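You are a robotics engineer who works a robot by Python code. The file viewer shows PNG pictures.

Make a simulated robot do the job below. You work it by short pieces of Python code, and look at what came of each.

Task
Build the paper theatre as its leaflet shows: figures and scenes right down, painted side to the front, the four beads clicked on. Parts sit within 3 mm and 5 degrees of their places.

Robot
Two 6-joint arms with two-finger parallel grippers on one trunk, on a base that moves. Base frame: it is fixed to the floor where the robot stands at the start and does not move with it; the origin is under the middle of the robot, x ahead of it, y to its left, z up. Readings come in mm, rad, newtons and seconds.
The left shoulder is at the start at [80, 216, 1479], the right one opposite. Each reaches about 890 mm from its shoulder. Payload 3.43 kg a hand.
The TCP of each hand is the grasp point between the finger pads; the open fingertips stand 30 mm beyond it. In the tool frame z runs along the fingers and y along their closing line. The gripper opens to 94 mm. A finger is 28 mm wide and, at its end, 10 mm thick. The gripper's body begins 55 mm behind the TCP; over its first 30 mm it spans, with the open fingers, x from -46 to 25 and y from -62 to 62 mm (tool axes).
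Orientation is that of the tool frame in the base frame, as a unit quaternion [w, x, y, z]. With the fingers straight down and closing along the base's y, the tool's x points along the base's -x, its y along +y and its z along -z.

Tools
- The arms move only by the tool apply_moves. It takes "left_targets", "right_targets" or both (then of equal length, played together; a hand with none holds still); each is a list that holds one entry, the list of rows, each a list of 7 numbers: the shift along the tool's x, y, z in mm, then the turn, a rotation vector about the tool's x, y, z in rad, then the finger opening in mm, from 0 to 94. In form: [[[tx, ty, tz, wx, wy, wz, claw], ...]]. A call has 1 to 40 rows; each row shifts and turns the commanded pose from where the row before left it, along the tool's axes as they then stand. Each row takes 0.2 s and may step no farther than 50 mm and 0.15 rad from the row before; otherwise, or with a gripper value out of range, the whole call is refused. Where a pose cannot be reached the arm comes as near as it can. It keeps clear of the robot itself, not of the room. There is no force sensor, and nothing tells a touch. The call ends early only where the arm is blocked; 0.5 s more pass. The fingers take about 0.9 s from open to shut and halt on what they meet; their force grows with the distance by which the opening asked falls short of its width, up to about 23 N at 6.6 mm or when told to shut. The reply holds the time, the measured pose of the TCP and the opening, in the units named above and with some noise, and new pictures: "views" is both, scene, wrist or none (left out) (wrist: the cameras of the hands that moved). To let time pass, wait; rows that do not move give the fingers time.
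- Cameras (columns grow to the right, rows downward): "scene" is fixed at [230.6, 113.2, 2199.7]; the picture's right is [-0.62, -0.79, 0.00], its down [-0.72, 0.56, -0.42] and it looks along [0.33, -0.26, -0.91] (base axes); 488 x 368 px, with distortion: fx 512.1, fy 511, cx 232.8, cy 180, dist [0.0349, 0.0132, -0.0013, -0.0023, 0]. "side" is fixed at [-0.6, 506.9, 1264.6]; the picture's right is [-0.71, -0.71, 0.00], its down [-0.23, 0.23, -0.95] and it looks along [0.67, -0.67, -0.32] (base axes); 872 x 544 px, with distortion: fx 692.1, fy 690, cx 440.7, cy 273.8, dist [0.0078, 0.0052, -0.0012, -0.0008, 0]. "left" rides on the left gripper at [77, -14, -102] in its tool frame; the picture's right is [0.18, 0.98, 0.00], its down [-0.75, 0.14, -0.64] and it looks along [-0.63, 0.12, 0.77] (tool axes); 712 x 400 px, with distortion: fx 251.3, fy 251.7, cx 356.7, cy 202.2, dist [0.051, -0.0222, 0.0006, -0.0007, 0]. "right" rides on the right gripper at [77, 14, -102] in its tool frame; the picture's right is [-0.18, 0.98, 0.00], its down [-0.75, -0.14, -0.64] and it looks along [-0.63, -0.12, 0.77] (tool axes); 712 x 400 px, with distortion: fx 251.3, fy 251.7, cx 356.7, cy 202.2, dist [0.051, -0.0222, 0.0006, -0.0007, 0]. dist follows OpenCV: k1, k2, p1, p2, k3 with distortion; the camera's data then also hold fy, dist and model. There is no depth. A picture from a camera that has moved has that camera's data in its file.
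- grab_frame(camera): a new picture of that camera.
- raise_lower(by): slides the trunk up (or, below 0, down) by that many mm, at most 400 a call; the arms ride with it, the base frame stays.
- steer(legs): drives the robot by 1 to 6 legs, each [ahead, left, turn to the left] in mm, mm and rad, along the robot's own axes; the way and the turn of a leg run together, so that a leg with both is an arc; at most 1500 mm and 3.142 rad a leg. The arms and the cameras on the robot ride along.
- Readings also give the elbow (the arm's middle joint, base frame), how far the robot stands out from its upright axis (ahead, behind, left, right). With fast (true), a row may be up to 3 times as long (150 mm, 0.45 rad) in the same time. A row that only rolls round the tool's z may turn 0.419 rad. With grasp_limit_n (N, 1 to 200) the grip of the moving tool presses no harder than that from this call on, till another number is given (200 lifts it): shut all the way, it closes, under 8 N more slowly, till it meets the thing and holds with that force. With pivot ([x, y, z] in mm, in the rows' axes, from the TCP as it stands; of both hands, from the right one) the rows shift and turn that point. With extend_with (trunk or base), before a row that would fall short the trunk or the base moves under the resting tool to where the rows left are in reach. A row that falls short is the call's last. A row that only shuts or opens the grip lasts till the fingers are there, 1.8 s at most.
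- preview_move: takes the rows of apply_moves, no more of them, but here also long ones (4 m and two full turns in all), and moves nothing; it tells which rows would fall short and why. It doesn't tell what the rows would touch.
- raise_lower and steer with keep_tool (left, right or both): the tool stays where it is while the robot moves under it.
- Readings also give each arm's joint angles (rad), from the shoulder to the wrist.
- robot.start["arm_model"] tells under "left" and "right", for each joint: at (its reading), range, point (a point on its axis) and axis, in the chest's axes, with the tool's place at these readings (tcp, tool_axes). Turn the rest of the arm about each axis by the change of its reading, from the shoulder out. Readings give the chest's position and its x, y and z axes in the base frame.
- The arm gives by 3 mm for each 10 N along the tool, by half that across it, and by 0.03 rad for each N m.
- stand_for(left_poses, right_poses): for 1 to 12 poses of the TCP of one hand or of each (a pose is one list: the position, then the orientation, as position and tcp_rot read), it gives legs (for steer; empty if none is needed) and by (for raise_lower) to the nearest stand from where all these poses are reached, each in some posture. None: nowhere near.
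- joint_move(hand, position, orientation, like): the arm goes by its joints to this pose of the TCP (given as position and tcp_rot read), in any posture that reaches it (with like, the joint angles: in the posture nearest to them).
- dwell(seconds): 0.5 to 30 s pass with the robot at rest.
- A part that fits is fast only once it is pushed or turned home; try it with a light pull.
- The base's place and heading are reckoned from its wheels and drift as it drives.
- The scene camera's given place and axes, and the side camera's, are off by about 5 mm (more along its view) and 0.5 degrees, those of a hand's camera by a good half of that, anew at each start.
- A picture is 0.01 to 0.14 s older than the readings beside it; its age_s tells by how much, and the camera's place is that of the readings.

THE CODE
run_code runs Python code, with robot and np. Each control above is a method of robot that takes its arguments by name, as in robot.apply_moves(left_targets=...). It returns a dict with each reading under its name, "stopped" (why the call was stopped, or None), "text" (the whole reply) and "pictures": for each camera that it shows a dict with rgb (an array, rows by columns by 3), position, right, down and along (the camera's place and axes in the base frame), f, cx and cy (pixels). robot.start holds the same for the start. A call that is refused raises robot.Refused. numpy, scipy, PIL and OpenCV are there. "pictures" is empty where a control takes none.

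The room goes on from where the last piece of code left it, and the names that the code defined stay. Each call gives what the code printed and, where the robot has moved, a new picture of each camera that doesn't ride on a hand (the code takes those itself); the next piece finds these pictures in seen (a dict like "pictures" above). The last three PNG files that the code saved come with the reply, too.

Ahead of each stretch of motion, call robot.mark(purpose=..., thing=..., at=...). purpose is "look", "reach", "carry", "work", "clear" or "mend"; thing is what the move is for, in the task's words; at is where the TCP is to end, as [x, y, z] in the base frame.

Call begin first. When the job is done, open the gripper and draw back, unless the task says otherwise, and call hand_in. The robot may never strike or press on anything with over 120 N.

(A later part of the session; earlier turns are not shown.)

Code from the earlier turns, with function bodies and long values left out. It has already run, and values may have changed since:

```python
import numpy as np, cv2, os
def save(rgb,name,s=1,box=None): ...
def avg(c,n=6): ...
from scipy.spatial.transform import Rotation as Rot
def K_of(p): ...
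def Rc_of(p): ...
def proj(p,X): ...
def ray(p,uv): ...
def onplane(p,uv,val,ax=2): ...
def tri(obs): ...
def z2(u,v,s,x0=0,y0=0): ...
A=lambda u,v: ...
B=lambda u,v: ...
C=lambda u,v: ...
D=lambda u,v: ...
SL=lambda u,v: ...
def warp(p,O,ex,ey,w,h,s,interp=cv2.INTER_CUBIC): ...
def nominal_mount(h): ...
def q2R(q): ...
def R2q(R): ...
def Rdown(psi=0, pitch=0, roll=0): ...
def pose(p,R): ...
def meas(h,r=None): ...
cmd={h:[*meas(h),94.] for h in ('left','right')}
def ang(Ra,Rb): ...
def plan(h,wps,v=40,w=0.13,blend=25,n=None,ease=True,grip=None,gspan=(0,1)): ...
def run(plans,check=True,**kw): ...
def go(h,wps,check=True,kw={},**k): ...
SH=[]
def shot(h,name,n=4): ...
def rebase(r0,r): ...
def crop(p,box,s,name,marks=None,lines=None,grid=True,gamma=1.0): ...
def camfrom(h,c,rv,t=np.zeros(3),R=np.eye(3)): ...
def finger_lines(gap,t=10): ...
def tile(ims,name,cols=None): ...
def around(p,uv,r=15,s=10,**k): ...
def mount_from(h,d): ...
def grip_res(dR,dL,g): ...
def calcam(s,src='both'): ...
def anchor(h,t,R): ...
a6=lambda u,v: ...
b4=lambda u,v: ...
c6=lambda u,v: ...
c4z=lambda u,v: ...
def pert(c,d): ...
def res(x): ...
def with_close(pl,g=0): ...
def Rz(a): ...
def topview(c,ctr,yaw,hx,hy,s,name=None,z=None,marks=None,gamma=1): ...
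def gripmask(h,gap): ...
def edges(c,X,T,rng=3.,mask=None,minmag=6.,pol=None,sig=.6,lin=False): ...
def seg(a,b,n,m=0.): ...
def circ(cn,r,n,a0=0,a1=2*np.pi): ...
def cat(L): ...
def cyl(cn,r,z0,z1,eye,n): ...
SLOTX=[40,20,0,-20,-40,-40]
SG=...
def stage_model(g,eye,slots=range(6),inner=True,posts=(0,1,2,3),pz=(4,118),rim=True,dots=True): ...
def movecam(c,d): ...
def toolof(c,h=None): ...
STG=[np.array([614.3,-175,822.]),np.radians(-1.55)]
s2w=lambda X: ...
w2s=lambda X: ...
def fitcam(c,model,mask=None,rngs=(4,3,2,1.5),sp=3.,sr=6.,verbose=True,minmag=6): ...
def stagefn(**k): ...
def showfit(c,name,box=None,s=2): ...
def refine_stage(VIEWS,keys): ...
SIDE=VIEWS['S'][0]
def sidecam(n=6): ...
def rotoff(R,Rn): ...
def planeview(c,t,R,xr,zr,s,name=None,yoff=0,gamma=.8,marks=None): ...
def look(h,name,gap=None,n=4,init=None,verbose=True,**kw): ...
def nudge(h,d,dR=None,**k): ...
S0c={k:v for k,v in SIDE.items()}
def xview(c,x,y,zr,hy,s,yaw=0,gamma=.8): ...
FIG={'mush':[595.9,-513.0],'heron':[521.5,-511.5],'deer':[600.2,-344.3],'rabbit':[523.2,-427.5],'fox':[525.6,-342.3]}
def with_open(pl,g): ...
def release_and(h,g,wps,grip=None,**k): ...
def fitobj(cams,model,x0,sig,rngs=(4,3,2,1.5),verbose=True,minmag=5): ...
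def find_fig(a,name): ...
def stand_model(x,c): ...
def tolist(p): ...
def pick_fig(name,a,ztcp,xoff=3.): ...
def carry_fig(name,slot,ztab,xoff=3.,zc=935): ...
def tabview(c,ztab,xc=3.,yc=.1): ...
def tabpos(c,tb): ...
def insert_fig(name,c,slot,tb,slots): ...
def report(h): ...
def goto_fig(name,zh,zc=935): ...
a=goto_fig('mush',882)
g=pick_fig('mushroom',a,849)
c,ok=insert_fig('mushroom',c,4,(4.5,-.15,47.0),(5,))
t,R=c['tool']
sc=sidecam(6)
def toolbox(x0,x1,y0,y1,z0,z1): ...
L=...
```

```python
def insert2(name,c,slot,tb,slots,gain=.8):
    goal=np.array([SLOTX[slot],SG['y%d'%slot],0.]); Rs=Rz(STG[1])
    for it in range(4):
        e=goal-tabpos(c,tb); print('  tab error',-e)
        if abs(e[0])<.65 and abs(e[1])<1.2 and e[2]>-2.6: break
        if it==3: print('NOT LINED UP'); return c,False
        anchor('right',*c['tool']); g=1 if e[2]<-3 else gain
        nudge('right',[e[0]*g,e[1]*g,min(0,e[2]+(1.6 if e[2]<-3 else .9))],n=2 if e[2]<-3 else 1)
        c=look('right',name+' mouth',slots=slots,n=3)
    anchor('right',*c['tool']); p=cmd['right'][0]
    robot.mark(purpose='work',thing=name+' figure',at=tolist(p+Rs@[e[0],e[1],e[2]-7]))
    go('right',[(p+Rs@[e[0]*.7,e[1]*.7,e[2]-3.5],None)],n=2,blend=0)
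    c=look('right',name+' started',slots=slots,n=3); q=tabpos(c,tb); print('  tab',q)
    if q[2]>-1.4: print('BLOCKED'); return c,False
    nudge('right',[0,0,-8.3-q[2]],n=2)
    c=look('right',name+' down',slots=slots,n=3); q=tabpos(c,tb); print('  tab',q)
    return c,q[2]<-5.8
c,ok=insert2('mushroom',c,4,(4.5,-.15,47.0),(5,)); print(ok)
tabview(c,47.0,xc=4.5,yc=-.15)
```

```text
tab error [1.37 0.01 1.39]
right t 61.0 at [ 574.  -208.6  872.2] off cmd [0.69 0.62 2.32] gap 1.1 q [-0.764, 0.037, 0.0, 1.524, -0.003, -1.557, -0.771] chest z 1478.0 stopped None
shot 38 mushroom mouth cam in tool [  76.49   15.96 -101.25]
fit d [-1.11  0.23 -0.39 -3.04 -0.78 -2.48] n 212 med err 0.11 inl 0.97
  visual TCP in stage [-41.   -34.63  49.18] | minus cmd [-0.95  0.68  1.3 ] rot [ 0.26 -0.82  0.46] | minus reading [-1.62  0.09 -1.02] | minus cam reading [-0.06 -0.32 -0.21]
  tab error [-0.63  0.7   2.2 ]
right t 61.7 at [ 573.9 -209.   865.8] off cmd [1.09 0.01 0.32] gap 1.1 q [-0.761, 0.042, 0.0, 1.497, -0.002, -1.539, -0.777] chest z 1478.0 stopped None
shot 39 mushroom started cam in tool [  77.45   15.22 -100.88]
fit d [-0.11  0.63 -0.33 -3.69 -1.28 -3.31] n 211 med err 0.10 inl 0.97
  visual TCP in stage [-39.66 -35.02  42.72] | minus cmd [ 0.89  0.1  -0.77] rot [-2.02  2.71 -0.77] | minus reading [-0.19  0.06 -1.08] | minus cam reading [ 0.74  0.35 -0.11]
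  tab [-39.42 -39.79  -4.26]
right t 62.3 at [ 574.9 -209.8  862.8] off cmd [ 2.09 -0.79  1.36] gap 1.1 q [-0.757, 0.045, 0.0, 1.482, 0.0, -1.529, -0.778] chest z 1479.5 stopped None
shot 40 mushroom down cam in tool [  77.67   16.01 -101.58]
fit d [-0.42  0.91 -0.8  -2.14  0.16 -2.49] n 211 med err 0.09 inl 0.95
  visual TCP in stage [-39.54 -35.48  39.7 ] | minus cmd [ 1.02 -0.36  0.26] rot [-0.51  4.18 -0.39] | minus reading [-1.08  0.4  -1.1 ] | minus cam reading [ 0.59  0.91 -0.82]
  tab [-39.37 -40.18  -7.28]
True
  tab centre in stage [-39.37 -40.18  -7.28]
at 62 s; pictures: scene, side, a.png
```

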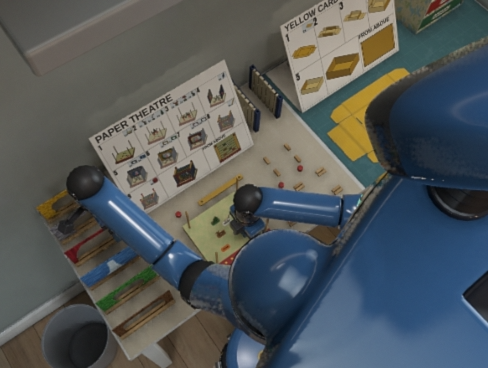

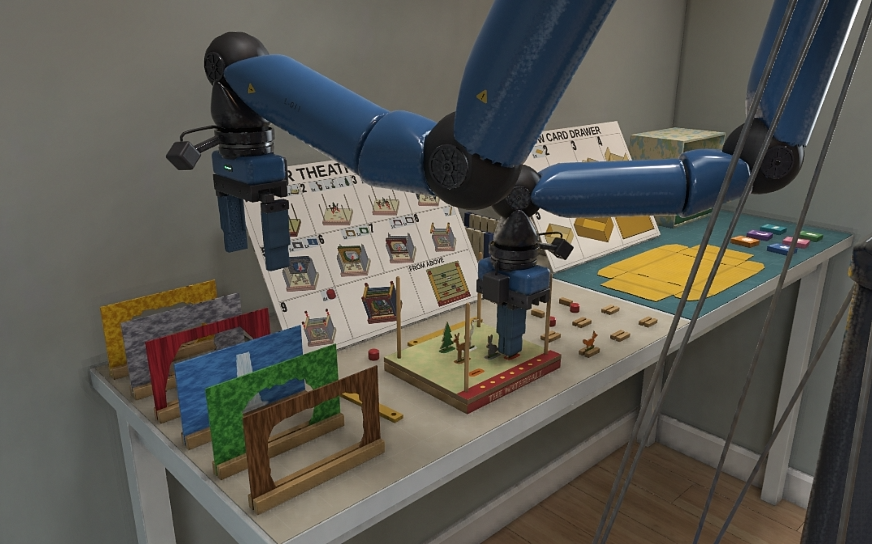

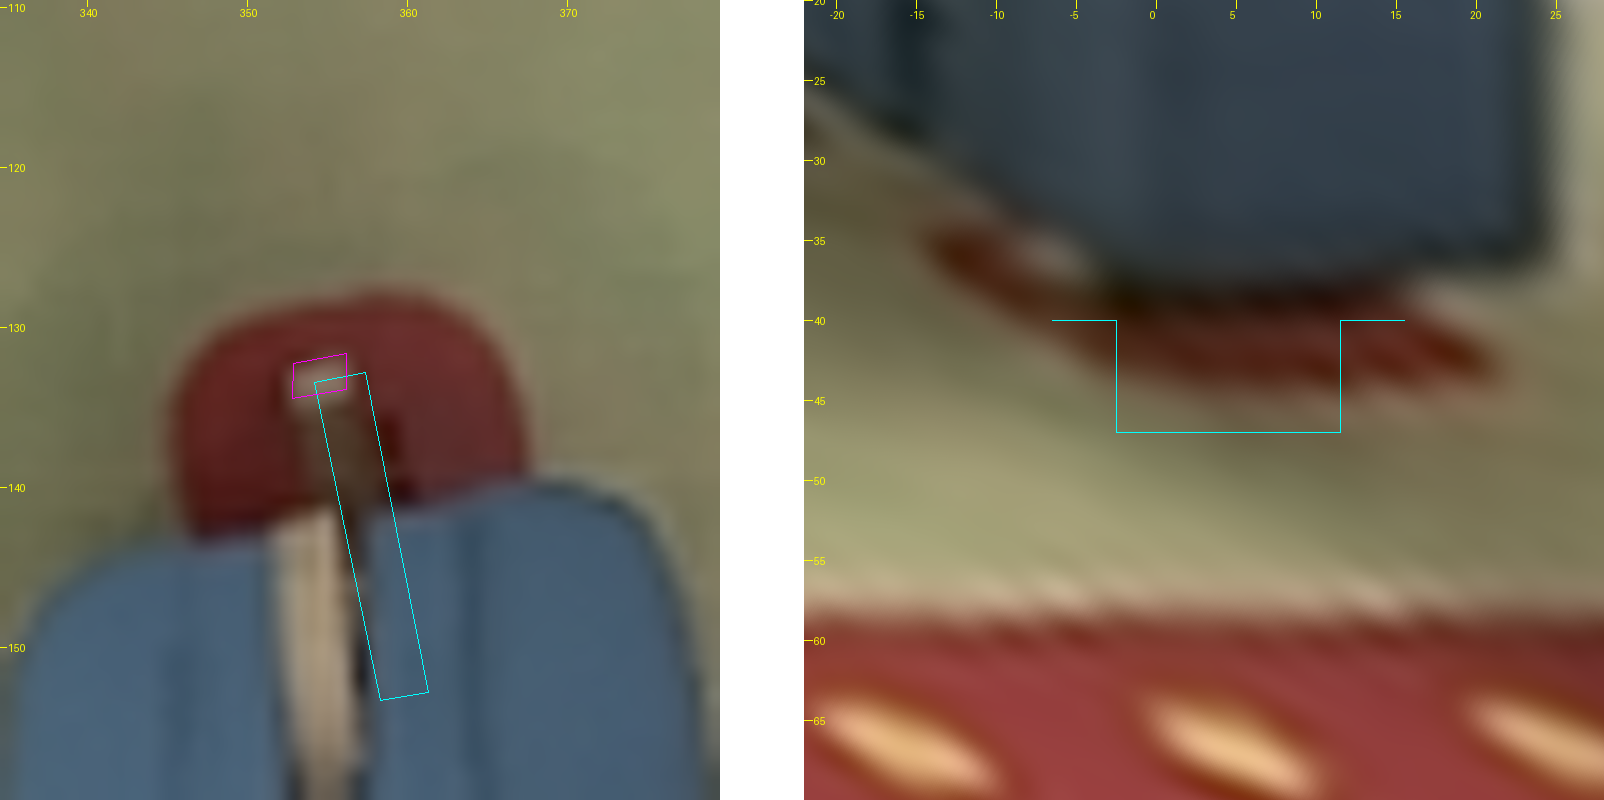

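```python
a=goto_fig('fox',882)
g=pick_fig('fox',a,845.5)
assert 0.3<g['gap']<3
carry_fig('fox',5,44.5)
c=look('right','fox hover',slots=(5,)); tabview(c,44,xc=4.2,yc=-.15)
save(c['rgb'],'c.png',2)
```

```text
right t 65.0 at [ 526.6 -341.   881.6] off cmd [ 1.  -1.7 -0.4] gap 19.9 q [-0.504, -0.293, 0.0, 1.873, 0.003, -1.574, -1.042] chest z 1478.8 stopped None
shot 41 above fox cam in tool [  77.5    15.72 -100.55]
obj [ 525.85 -340.63   -1.88    9.7    14.66] n 39 med 0.18 inl 0.85
right t 66.9 at [ 526.3 -339.4  846.5] off cmd [ 0.37 -1.76  1.  ] gap 0.8 q [-0.517, -0.262, 0.0, 1.737, 0.002, -1.485, -1.023] chest z 1478.5 stopped None
shot 42 fox gripped cam in tool [  76.07   14.96 -101.03]
  grasp pose [ 525.8  -338.86  846.06]
right t 69.7 at [ 577.3 -133.8  875.4] off cmd [1.73 1.14 1.9 ] gap 0.8 q [-0.883, 0.211, 0.0, 1.316, 0.002, -1.532, -0.656] chest z 1478.5 stopped None
shot 43 fox hover cam in tool [  75.43   14.95 -101.2 ]
fit d [-0.7   0.3  -0.36 -1.26 -2.37 -1.3 ] n 184 med err 0.10 inl 0.97
  visual TCP in stage [-38.95  41.    52.49] | minus cmd [0.85 2.   0.99] rot [-5.22  3.02 -2.01] | minus reading [-0.82  0.84 -0.91] | minus cam reading [ 0.1  -0.52  0.07]
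  tab centre in stage [-38.93  36.57   8.52]
at 70 s; pictures: scene, side, a.png, c.png
```

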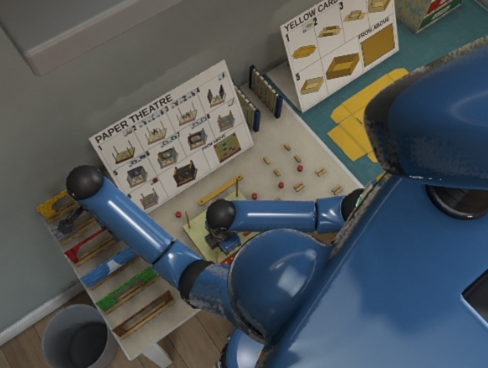

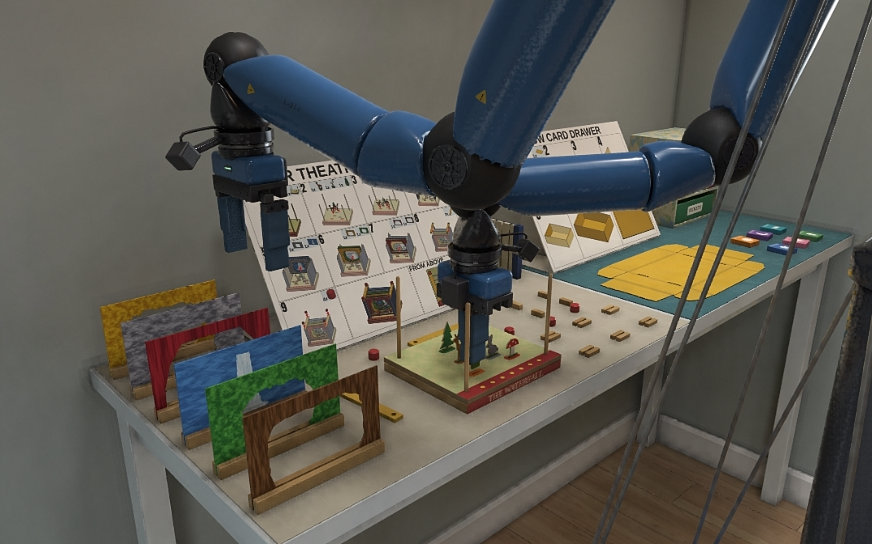

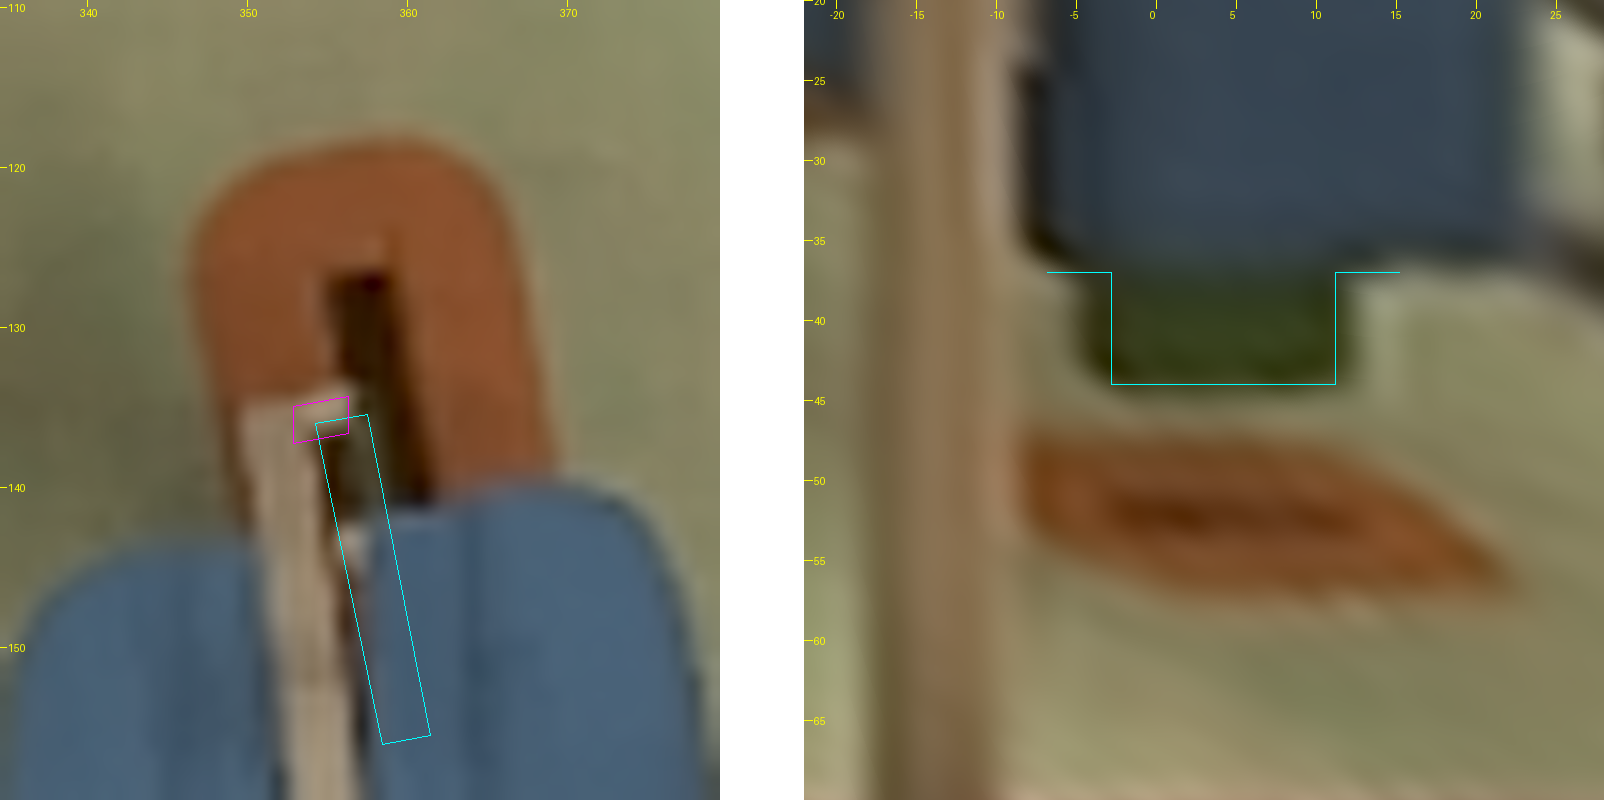

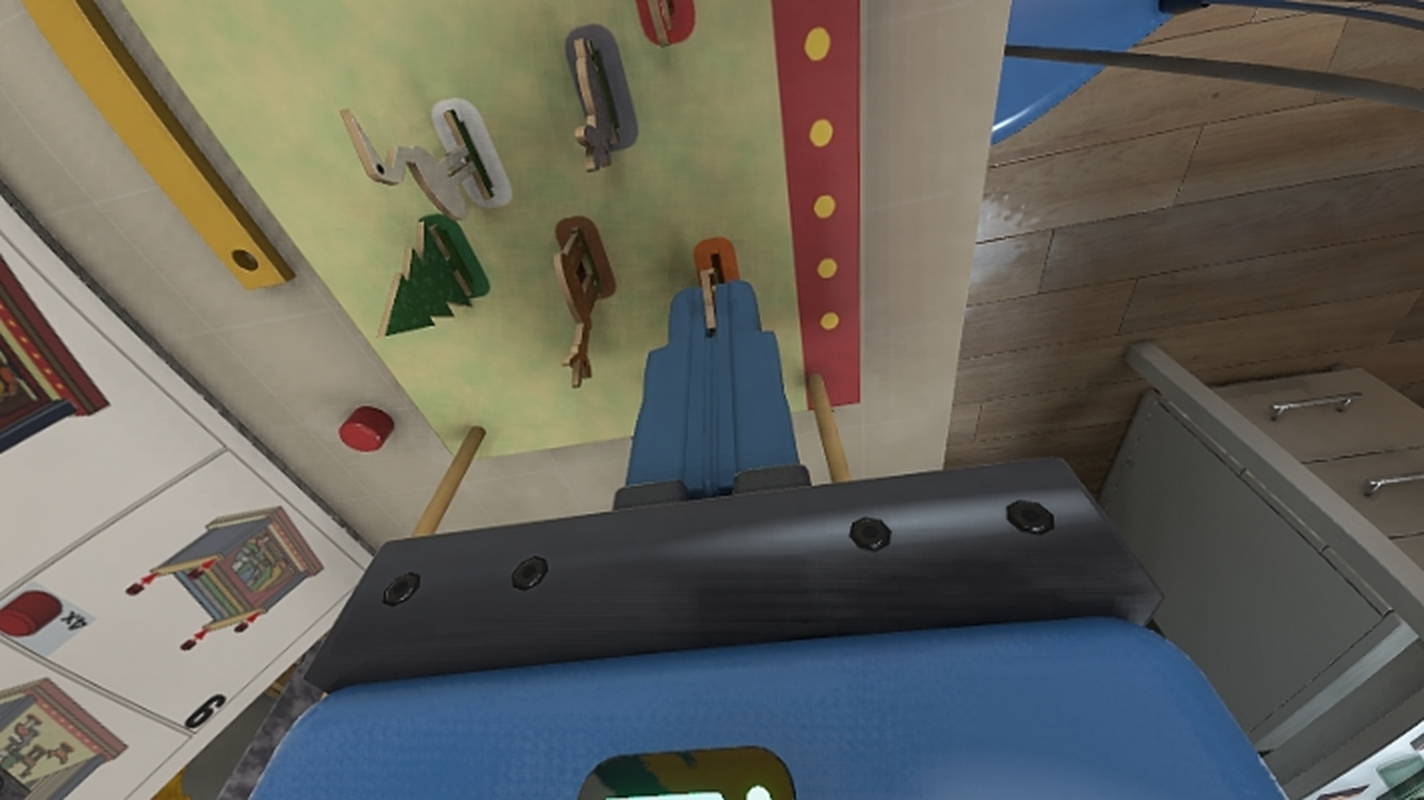

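```python
def soft(h,c,k):
    t,R=c['tool']; cmd[h][0]=cmd[h][0]+k*(t-cmd[h][0]); cmd[h][1]=R
def aim(h,goal_s,tb,R=None):
    """TCP place that puts the tool point tb at goal (stage frame)"""
    R=cmd[h][1] if R is None else R
    return s2w(goal_s)-R@np.array(tb,float)
def insert3(name,c,slot,tb,slots):
    goal=np.array([SLOTX[slot],SG['y%d'%slot],0.]); soft('right',c,.8)
    for it in range(4):
        e=tabpos(c,tb)-goal; print('  tab error',e)
        if abs(e[0])<.8 and abs(e[1])<1.3 and e[2]<2.8: break
        if it==3: print('NOT LINED UP'); return c,False
        go('right',[(aim('right',goal+[0,0,1.6],tb),None)],n=2 if e[2]>3 else 1)
        c=look('right',name+' mouth',slots=slots,n=3); soft('right',c,.6/(1+.4*it))
    robot.mark(purpose='work',thing=name+' figure',at=tolist(aim('right',goal+[0,0,-7],tb)))
    go('right',[(aim('right',goal+[0,0,-3.5],tb),None)],n=2)
    c=look('right',name+' started',slots=slots,n=3); q=tabpos(c,tb); print('  tab',q)
    if q[2]>-1.4: print('BLOCKED'); return c,False
    go('right',[(aim('right',goal+[0,0,-8.5],tb),None)],n=2)
    c=look('right',name+' down',slots=slots,n=3); q=tabpos(c,tb); print('  tab',q)
    return c,q[2]<-5.8
c,ok=insert3('fox',c,5,(4.7,-.1,44.3),(5,)); print(ok)
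tabview(c,44.3,xc=4.7,yc=-.1)
crop(calcam(SH[4]),(0,70,240,270),6,'b.png',gamma=.6)
```

```text
tab error [1.01 0.07 8.22]
right t 70.5 at [ 577.3 -133.2  868.9] off cmd [ 1.84 -0.2   1.03] gap 0.8 q [-0.883, 0.213, 0.0, 1.29, 0.002, -1.51, -0.656] chest z 1478.5 stopped None
shot 44 fox mouth cam in tool [  76.29   15.56 -100.06]
fit d [-0.53 -0.91 -0.48 -0.93 -1.89 -0.97] n 173 med err 0.13 inl 0.97
  visual TCP in stage [-39.05  40.09  45.4 ] | minus cmd [ 0.91 -0.85 -0.47] rot [-0.19  1.01  0.17] | minus reading [-0.95 -0.67 -1.5 ] | minus cam reading [ 0.42 -1.37  0.44]
  tab error [ 0.87 -0.86  1.13]
right t 71.0 at [ 576.3 -134.2  867.6] off cmd [ 0.8  -1.21 -0.27] gap 0.8 q [-0.885, 0.213, 0.0, 1.29, 0.002, -1.508, -0.654] chest z 1478.5 stopped None
shot 45 fox mouth cam in tool [  74.87   14.48 -101.3 ]
fit d [-0.93  0.03  0.06 -1.45 -1.61 -2.37] n 174 med err 0.12 inl 0.94
  visual TCP in stage [-39.8   40.55  45.16] | minus cmd [ 0.12 -0.39 -0.71] rot [ 0.39 -0.28  0.12] | minus reading [-0.69  0.82 -0.44] | minus cam reading [-0.48 -1.12  0.37]
  tab error [ 0.13 -0.37  0.88]
right t 71.7 at [ 577.4 -133.1  864. ] off cmd [ 1.91 -0.09  1.22] gap 0.8 q [-0.885, 0.216, 0.0, 1.271, 0.002, -1.492, -0.654] chest z 1478.5 stopped None
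shot 46 fox started cam in tool [  76.74   15.02 -101.69]
fit d [-1.44  0.22 -1.11 -1.8  -3.69 -1.66] n 169 med err 0.10 inl 0.96
  visual TCP in stage [-39.47  40.99  40.64] | minus cmd [ 0.46  0.06 -0.13] rot [ 0.16 -2.24 -0.46] | minus reading [-1.45  0.14 -1.36] | minus cam reading [-0.43 -0.11 -1.03]
  tab [-39.44  36.07  -3.63]
right t 72.3 at [ 576.4 -133.1  860.3] off cmd [ 0.91 -0.09  2.52] gap 0.8 q [-0.883, 0.218, 0.0, 1.257, 0.002, -1.48, -0.654] chest z 1478.6 stopped None
shot 47 fox down cam in tool [  76.71   15.64 -102.79]
fit d [-0.49 -0.09 -1.29 -1.77 -2.88 -2.62] n 160 med err 0.12 inl 0.96
  visual TCP in stage [-39.64  40.67  37.32] | minus cmd [ 0.29 -0.25  1.54] rot [ 0.37 -1.92 -0.43] | minus reading [-0.62 -0.17 -0.98] | minus cam reading [ 0.63 -0.44 -1.79]
  tab [-39.62  35.77  -6.96]
True
  tab centre in stage [-39.62  35.77  -6.96]
at 72 s; pictures: scene, side, a.png, b.png
```

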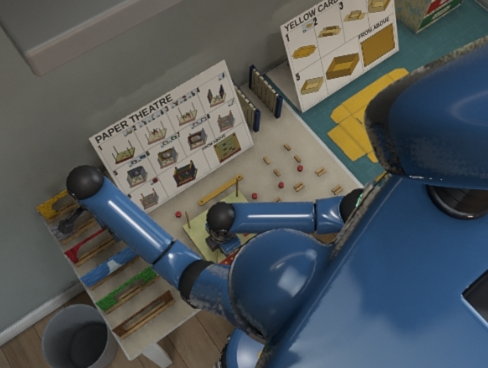

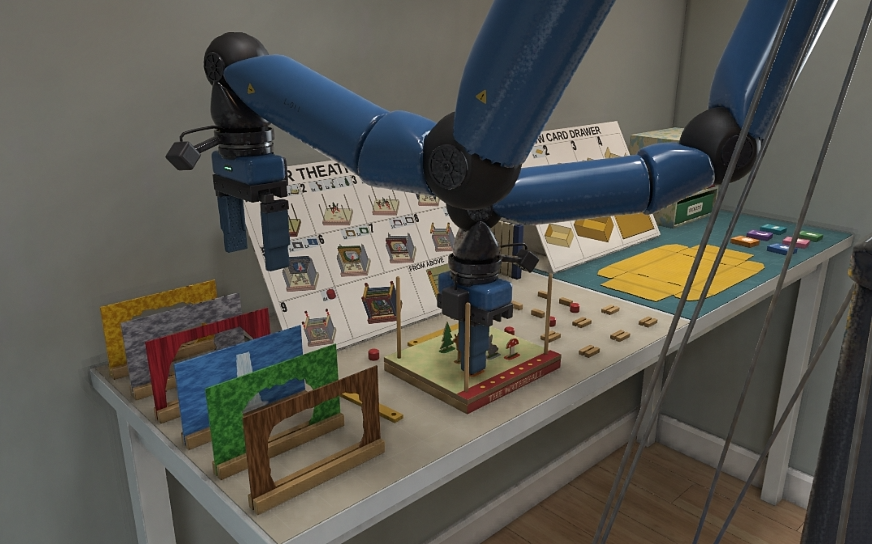

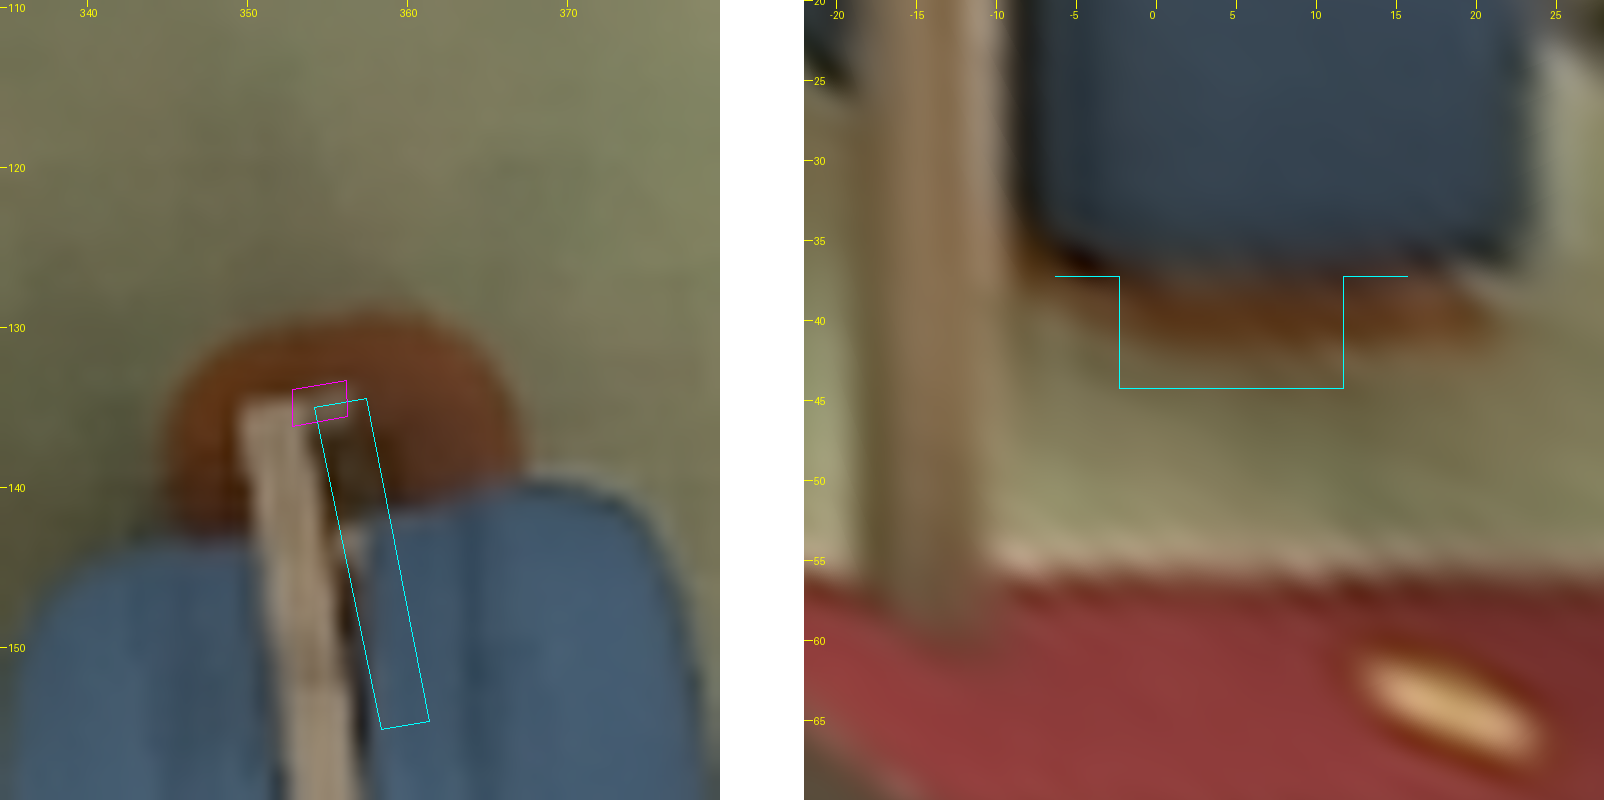

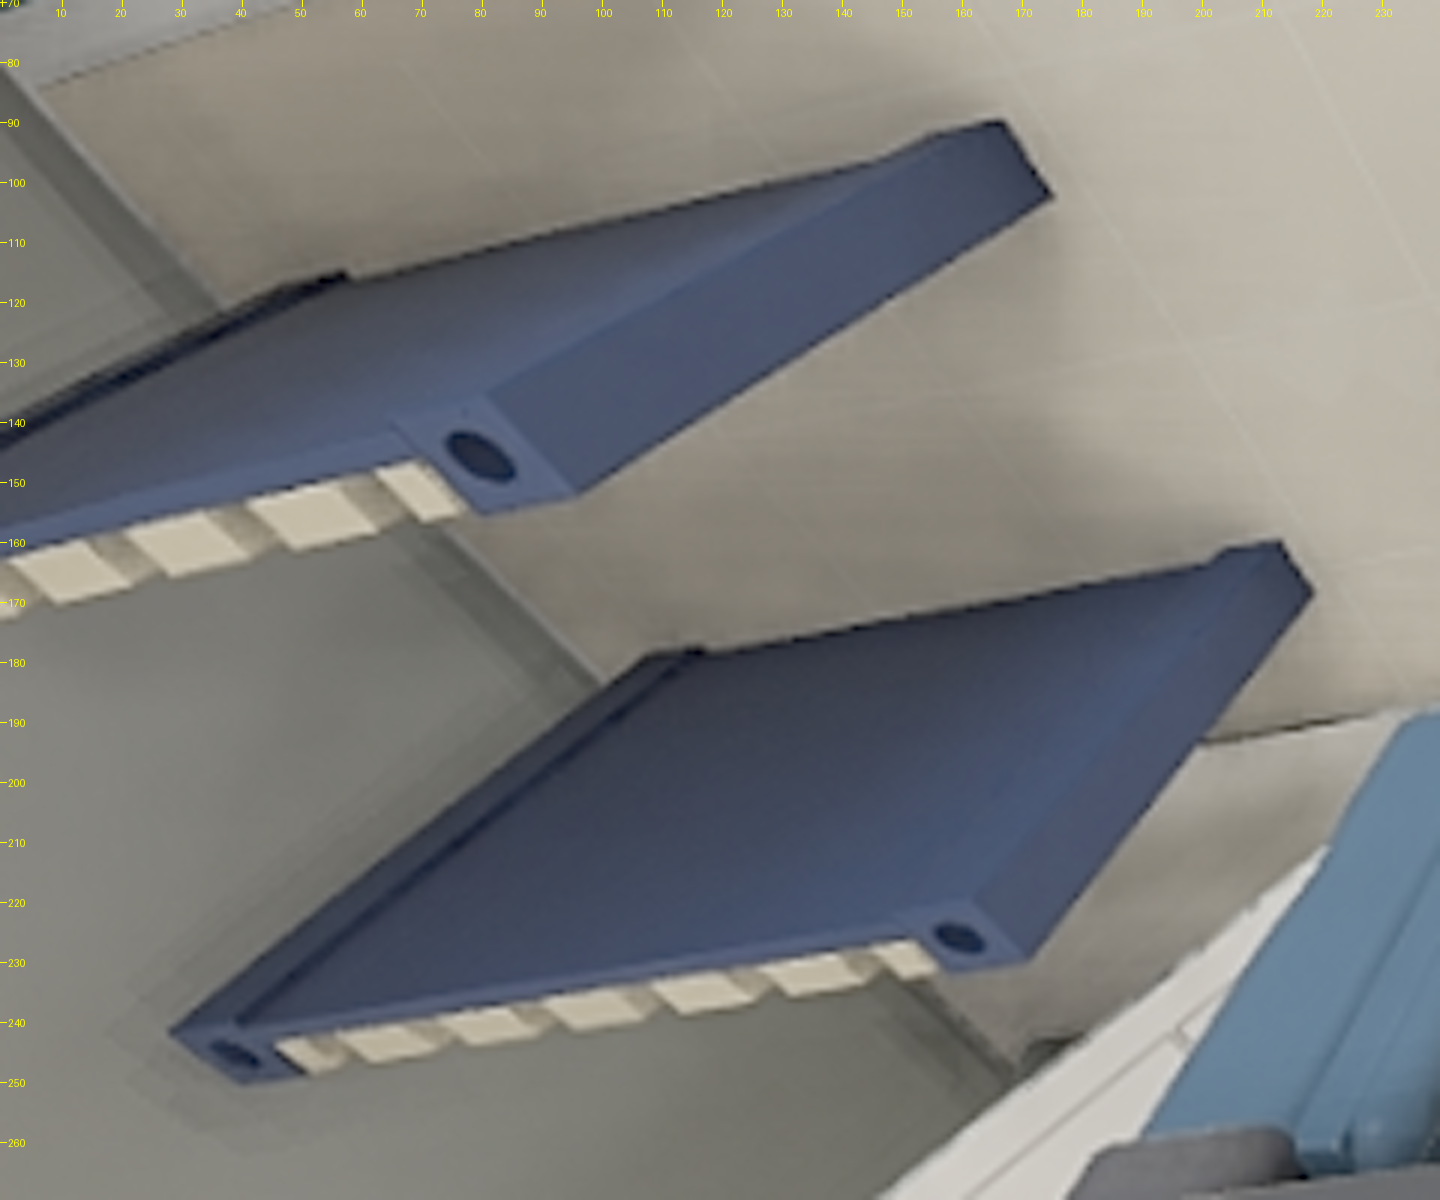

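```python
c4=calcam(SH[4]); c13=calcam(SH[13])
for z in(908,910,912):
    a1=onplane(c4,(159.4,226.0),z); b1=onplane(c4,(39.3,245.2),z); a2=onplane(c4,(79.7,145.6),z); print(z,a1,b1,np.linalg.norm(a1-b1),a2)
print('bottom corners',onplane(c4,(166.8,89.5),801),onplane(c4,(175.2,102.5),801),onplane(c4,(213,159.8),801),onplane(c4,(218.7,168.4),801))
print(tri([(c4,(79.7,145.6)),(SIDE,A(714,101))]),tri([(c4,(159.4,226.0)),(SIDE,A(597,132))]))
sc=sidecam(6)
crop(S0c,(455,200,535,300),12,'a.png',gamma=.7)
tile([topview(c4,[890,-450,910],STG[1],90,25,6,gamma=.6),topview(c4,[888,-533,910],STG[1],90,25,6,gamma=.6)],'b.png')
```

```text
908 [ 832.67 -448.21  908.  ] [ 969.97 -451.8   908.  ] 137.35020133595185 [ 830.08 -534.59  908.  ]
910 [ 830.13 -449.69  910.  ] [ 965.87 -453.24  910.  ] 135.7883160706573 [ 827.57 -535.09  910.  ]
912 [ 827.59 -451.17  912.  ] [ 961.78 -454.68  912.  ] 134.22643080536272 [ 825.07 -535.59  912.  ]
bottom corners [ 819.97 -541.31  801.  ] [ 820.48 -527.89  801.  ] [ 822.38 -456.19  801.  ] [ 822.67 -443.23  801.  ]
(array([ 826.97, -535.25,  910.38]), array([ 0.08, -0.11, -0.22, -0.33])) (array([ 828.78, -450.5 ,  910.87]), array([ 0.11, -0.17, -0.23, -0.39]))
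at 72 s; pictures: a.png, b.png
```

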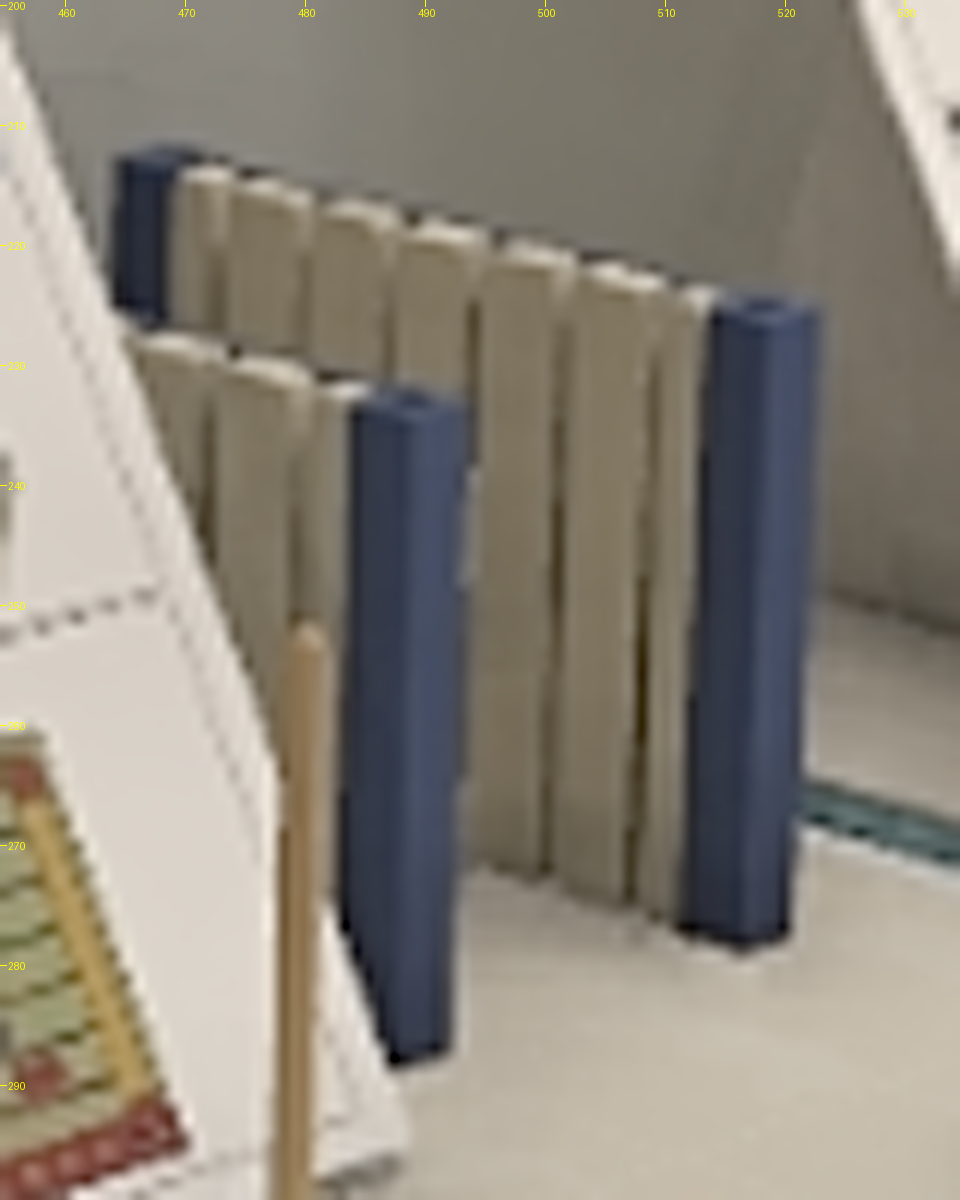

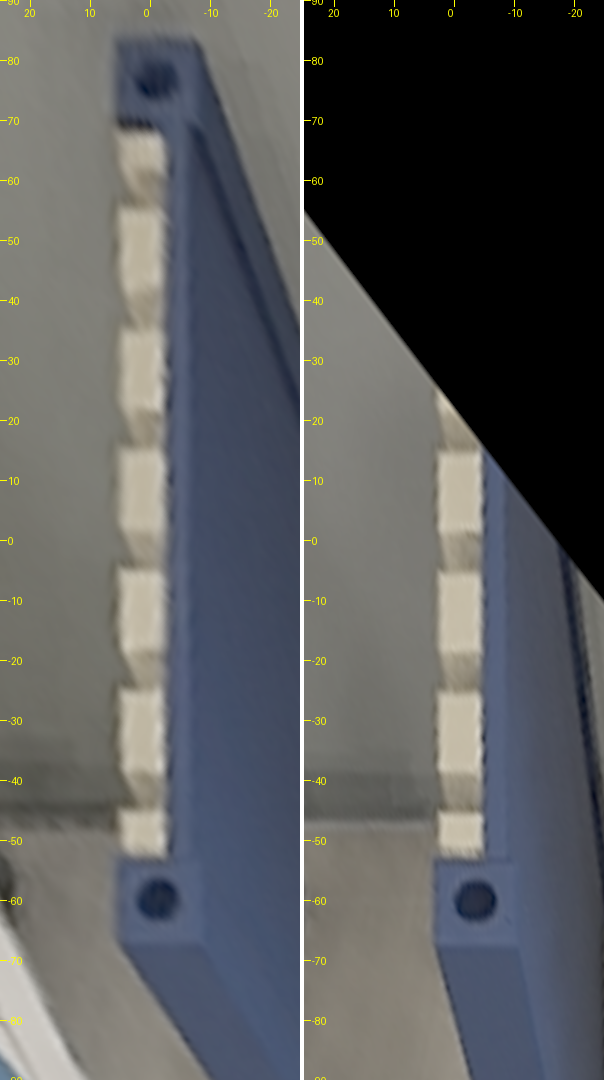

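```python
YAW=STG[1]
def Rs_(psi=0,pitch=0,roll=0): return Rz(YAW)@Rdown(psi,np.radians(pitch),np.radians(roll))
RW1=Rs_(0,16)
p0=cmd['right'][0].copy()
robot.mark(purpose='reach',thing='right side wall',at=[850,-449.5,962])
release_and('right',9,[(p0+[0,0,75],None),([622,-265,962],Rs_(1.15,4)),([770,-432,980],Rs_(.15,14)),([848,-449.5,962],RW1)],grip=32,gspan=(.45,.6),blend=30)
a=shot('right','above wall 1'); c=calcam(a); print(c['tool'][0])
save(a['rgb'],'a.png',2)
sc=sidecam(6); crop(sc,(400,290,560,400),8,'b.png',gamma=.85)
```

```text
right t 77.0 at [ 851.2 -450.2  962.4] off cmd [ 3.2 -0.7  0.4] gap 31.8 q [-0.026, 0.372, 0.0, 1.332, -0.014, -1.421, 0.058] chest z 1478.5 stopped None
shot 48 above wall 1 cam in tool [  78.34   14.46 -103.79]
[ 850.3  -449.79  963.03]
at 77 s; pictures: scene, side, a.png, b.png
```

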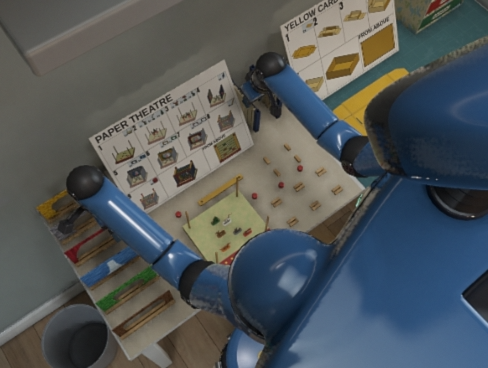

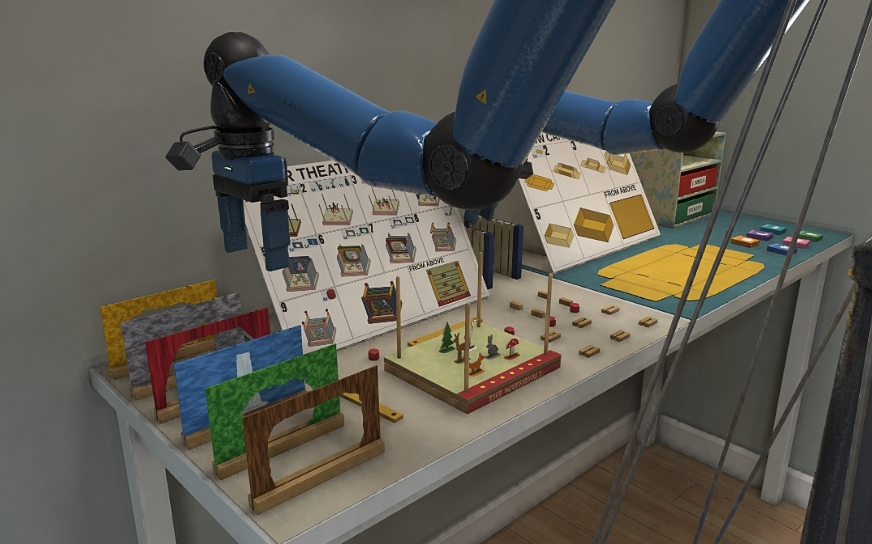

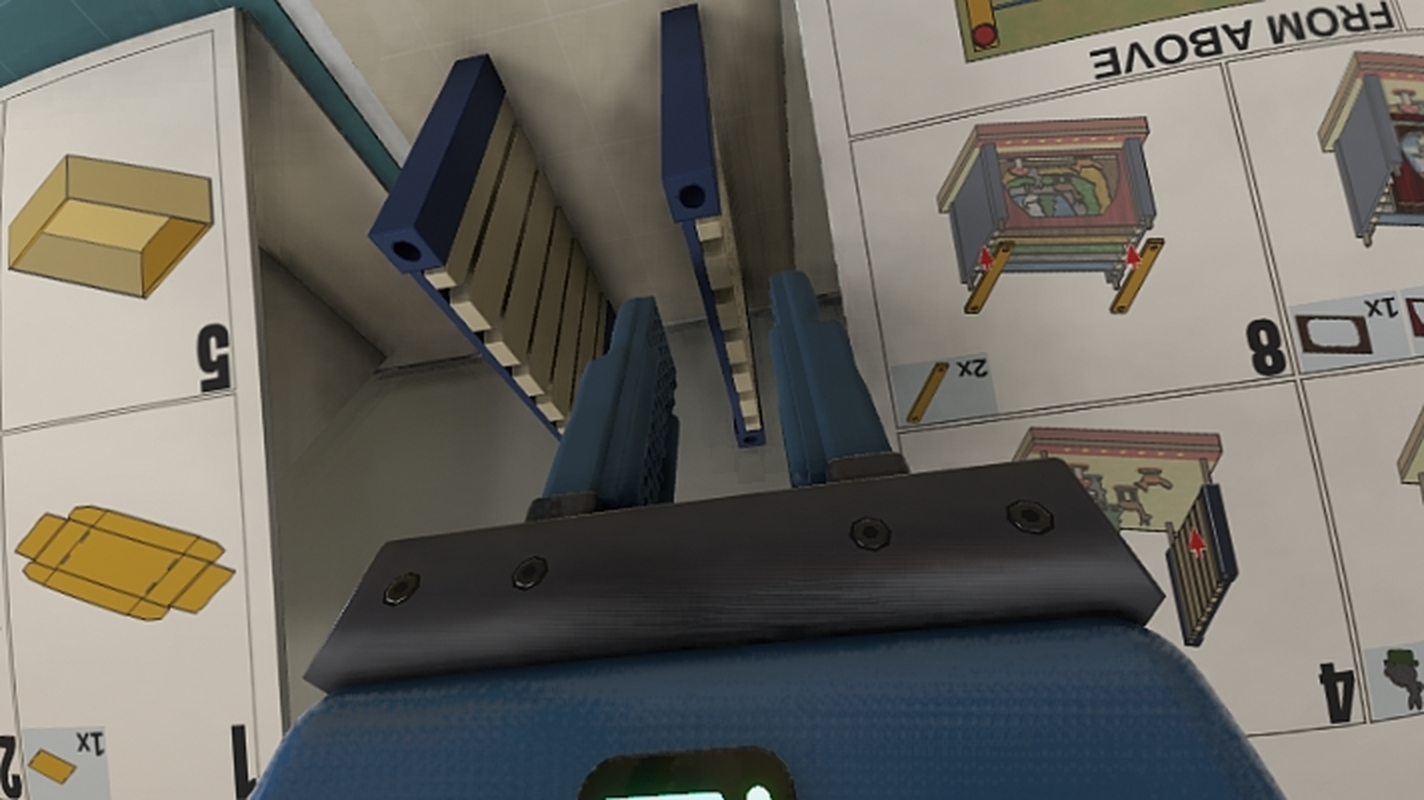

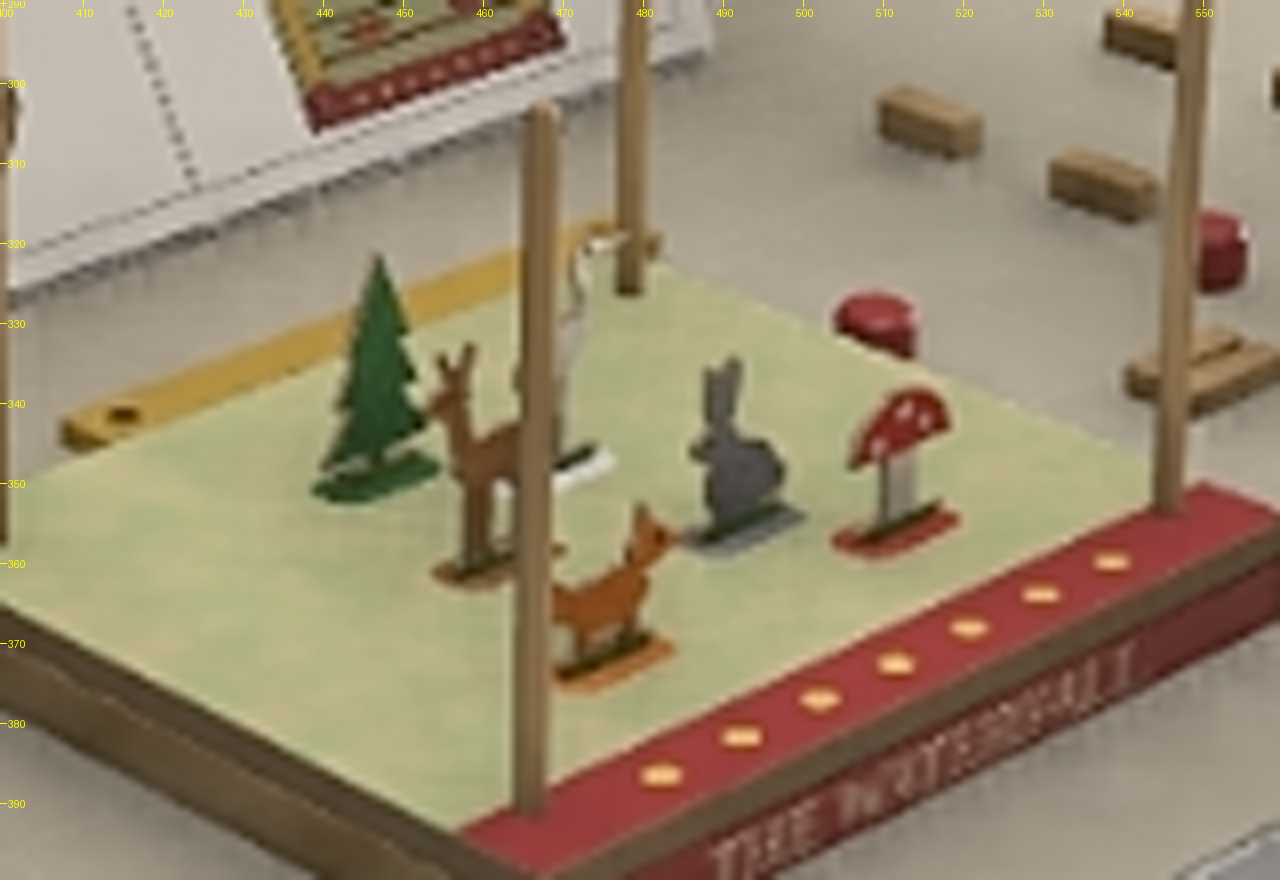

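```python
def visible(X,eye,boxes,eps=.25):
    vis=np.ones(len(X),bool); d=eye-X
    for b in boxes:
        lo=np.array(b[0::2])+eps; hi=np.array(b[1::2])-eps
        with np.errstate(divide='ignore',invalid='ignore'):
            t0=(lo-X)/d; t1=(hi-X)/d
        tn=np.nanmax(np.minimum(t0,t1),1); tf=np.nanmin(np.maximum(t0,t1),1)
        vis&=~((tn<tf)&(tf>0)&(tn<1))
    return vis
WG=dict(px=68.,a=7.,H=110.,br=3.5,po=-5.,pi=-1.5,li=6.5,gm=3.4)
def wall_boxes(g):
    B=[[s*g['px']-g['a'],s*g['px']+g['a'],-g['a'],g['a'],0,g['H']] for s in(1,-1)]
    return B+[[-g['px'],g['px'],g['po'],g['li'],0,g['H']]]
def wall_pts(g,lands=True,bottom=True):
    L=[]; a,H=g['a'],g['H']
    for s in(1,-1):
        cx=s*g['px']
        for sx in(1,-1):
            for sy in(1,-1):
                if sx==s: L.append(seg([cx+sx*a,sy*a,4],[cx+sx*a,sy*a,H-4],22))
        for z in((0,H) if bottom else (H,)):
            L+=[seg([cx+s*a,-5,z],[cx+s*a,5,z],6),seg([cx-5,a,z],[cx+5,a,z],5),seg([cx-5,-a,z],[cx+5,-a,z],5)]
        L.append(circ([cx,0,H],g['br'],16))
    L.append(seg([-57,g['po'],H],[57,g['po'],H],20))
    if bottom: L.append(seg([-57,g['po'],0],[57,g['po'],0],14))
    if lands:
        for k in range(-2,3):
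            L+=[seg([20*k-4.5,g['pi'],H],[20*k+4.5,g['pi'],H],4),seg([20*k-4.5,g['li'],H],[20*k+4.5,g['li'],H],4)]
            for s in(1,-1): L.append(seg([20*k+s*(10-g['gm']),.5,H],[20*k+s*(10-g['gm']),4.5,H],3))
    return cat(L)
def objR(x): return Rz(np.radians(x[3]))@Rot.from_rotvec(np.radians([x[4],x[5],0])).as_matrix()
def make_wall_model(x0,keys=(),extra=None,**kw):
    cache={}
    def f(x,c):
        g=dict(WG); g.update(zip(keys,x[6:])); X,T=wall_pts(g,**kw); k=id(c)
        if k not in cache:
            X0,_=wall_pts(WG,**kw); cache[k]=visible(X0,(c['position']-x0[:3])@objR(x0),wall_boxes(WG))
        v=cache[k]; R=objR(x); return X[v]@R.T+x[:3],T[v]@R.T
    return f
c48=calcam(SH[48]); m48=gripmask('right',32)
print(onplane(c48,D(692,196),910.5),onplane(c48,D(751,439),910.5),onplane(c48,D(406,250),910.5))
W1=np.array([897.5,-451.5,800.5,-1.55,0,0]); W2=np.array([895.2,-537,800.5,-1.55,0,0])
keys=('a','H','br','po','pi','li','gm')
for nm,x0 in(('w1',W1),('w2',W2)):
    x=fitobj([(c48,m48)],make_wall_model(x0,keys),np.r_[x0,[WG[k] for k in keys]],[3,3,1.5,1,.3,.3]+[.5]*7,rngs=(6,4,3,2,1.5),minmag=3)
    showfit(c48,nm+'.png',(170,0,400,235),5)
    if nm=='w1': X1=x
    else: X2=x
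```

```text
[ 830.31 -450.8   910.5 ] [ 967.37 -454.05  910.5 ] [ 827.99 -536.69  910.5 ]
obj [ 898.51 -453.6   800.99   -2.42   -0.16   -0.13    7.39  109.98    3.51   -4.5    -0.19    9.18    3.43] n 214 med 0.22 inl 0.68
obj [ 895.68 -537.78  801.26   -1.39   -0.12   -0.05    6.86  110.4     3.5    -1.     -1.08    6.02    3.34] n 152 med 0.06 inl 0.97
at 77 s; pictures: w1.png, w2.png
```

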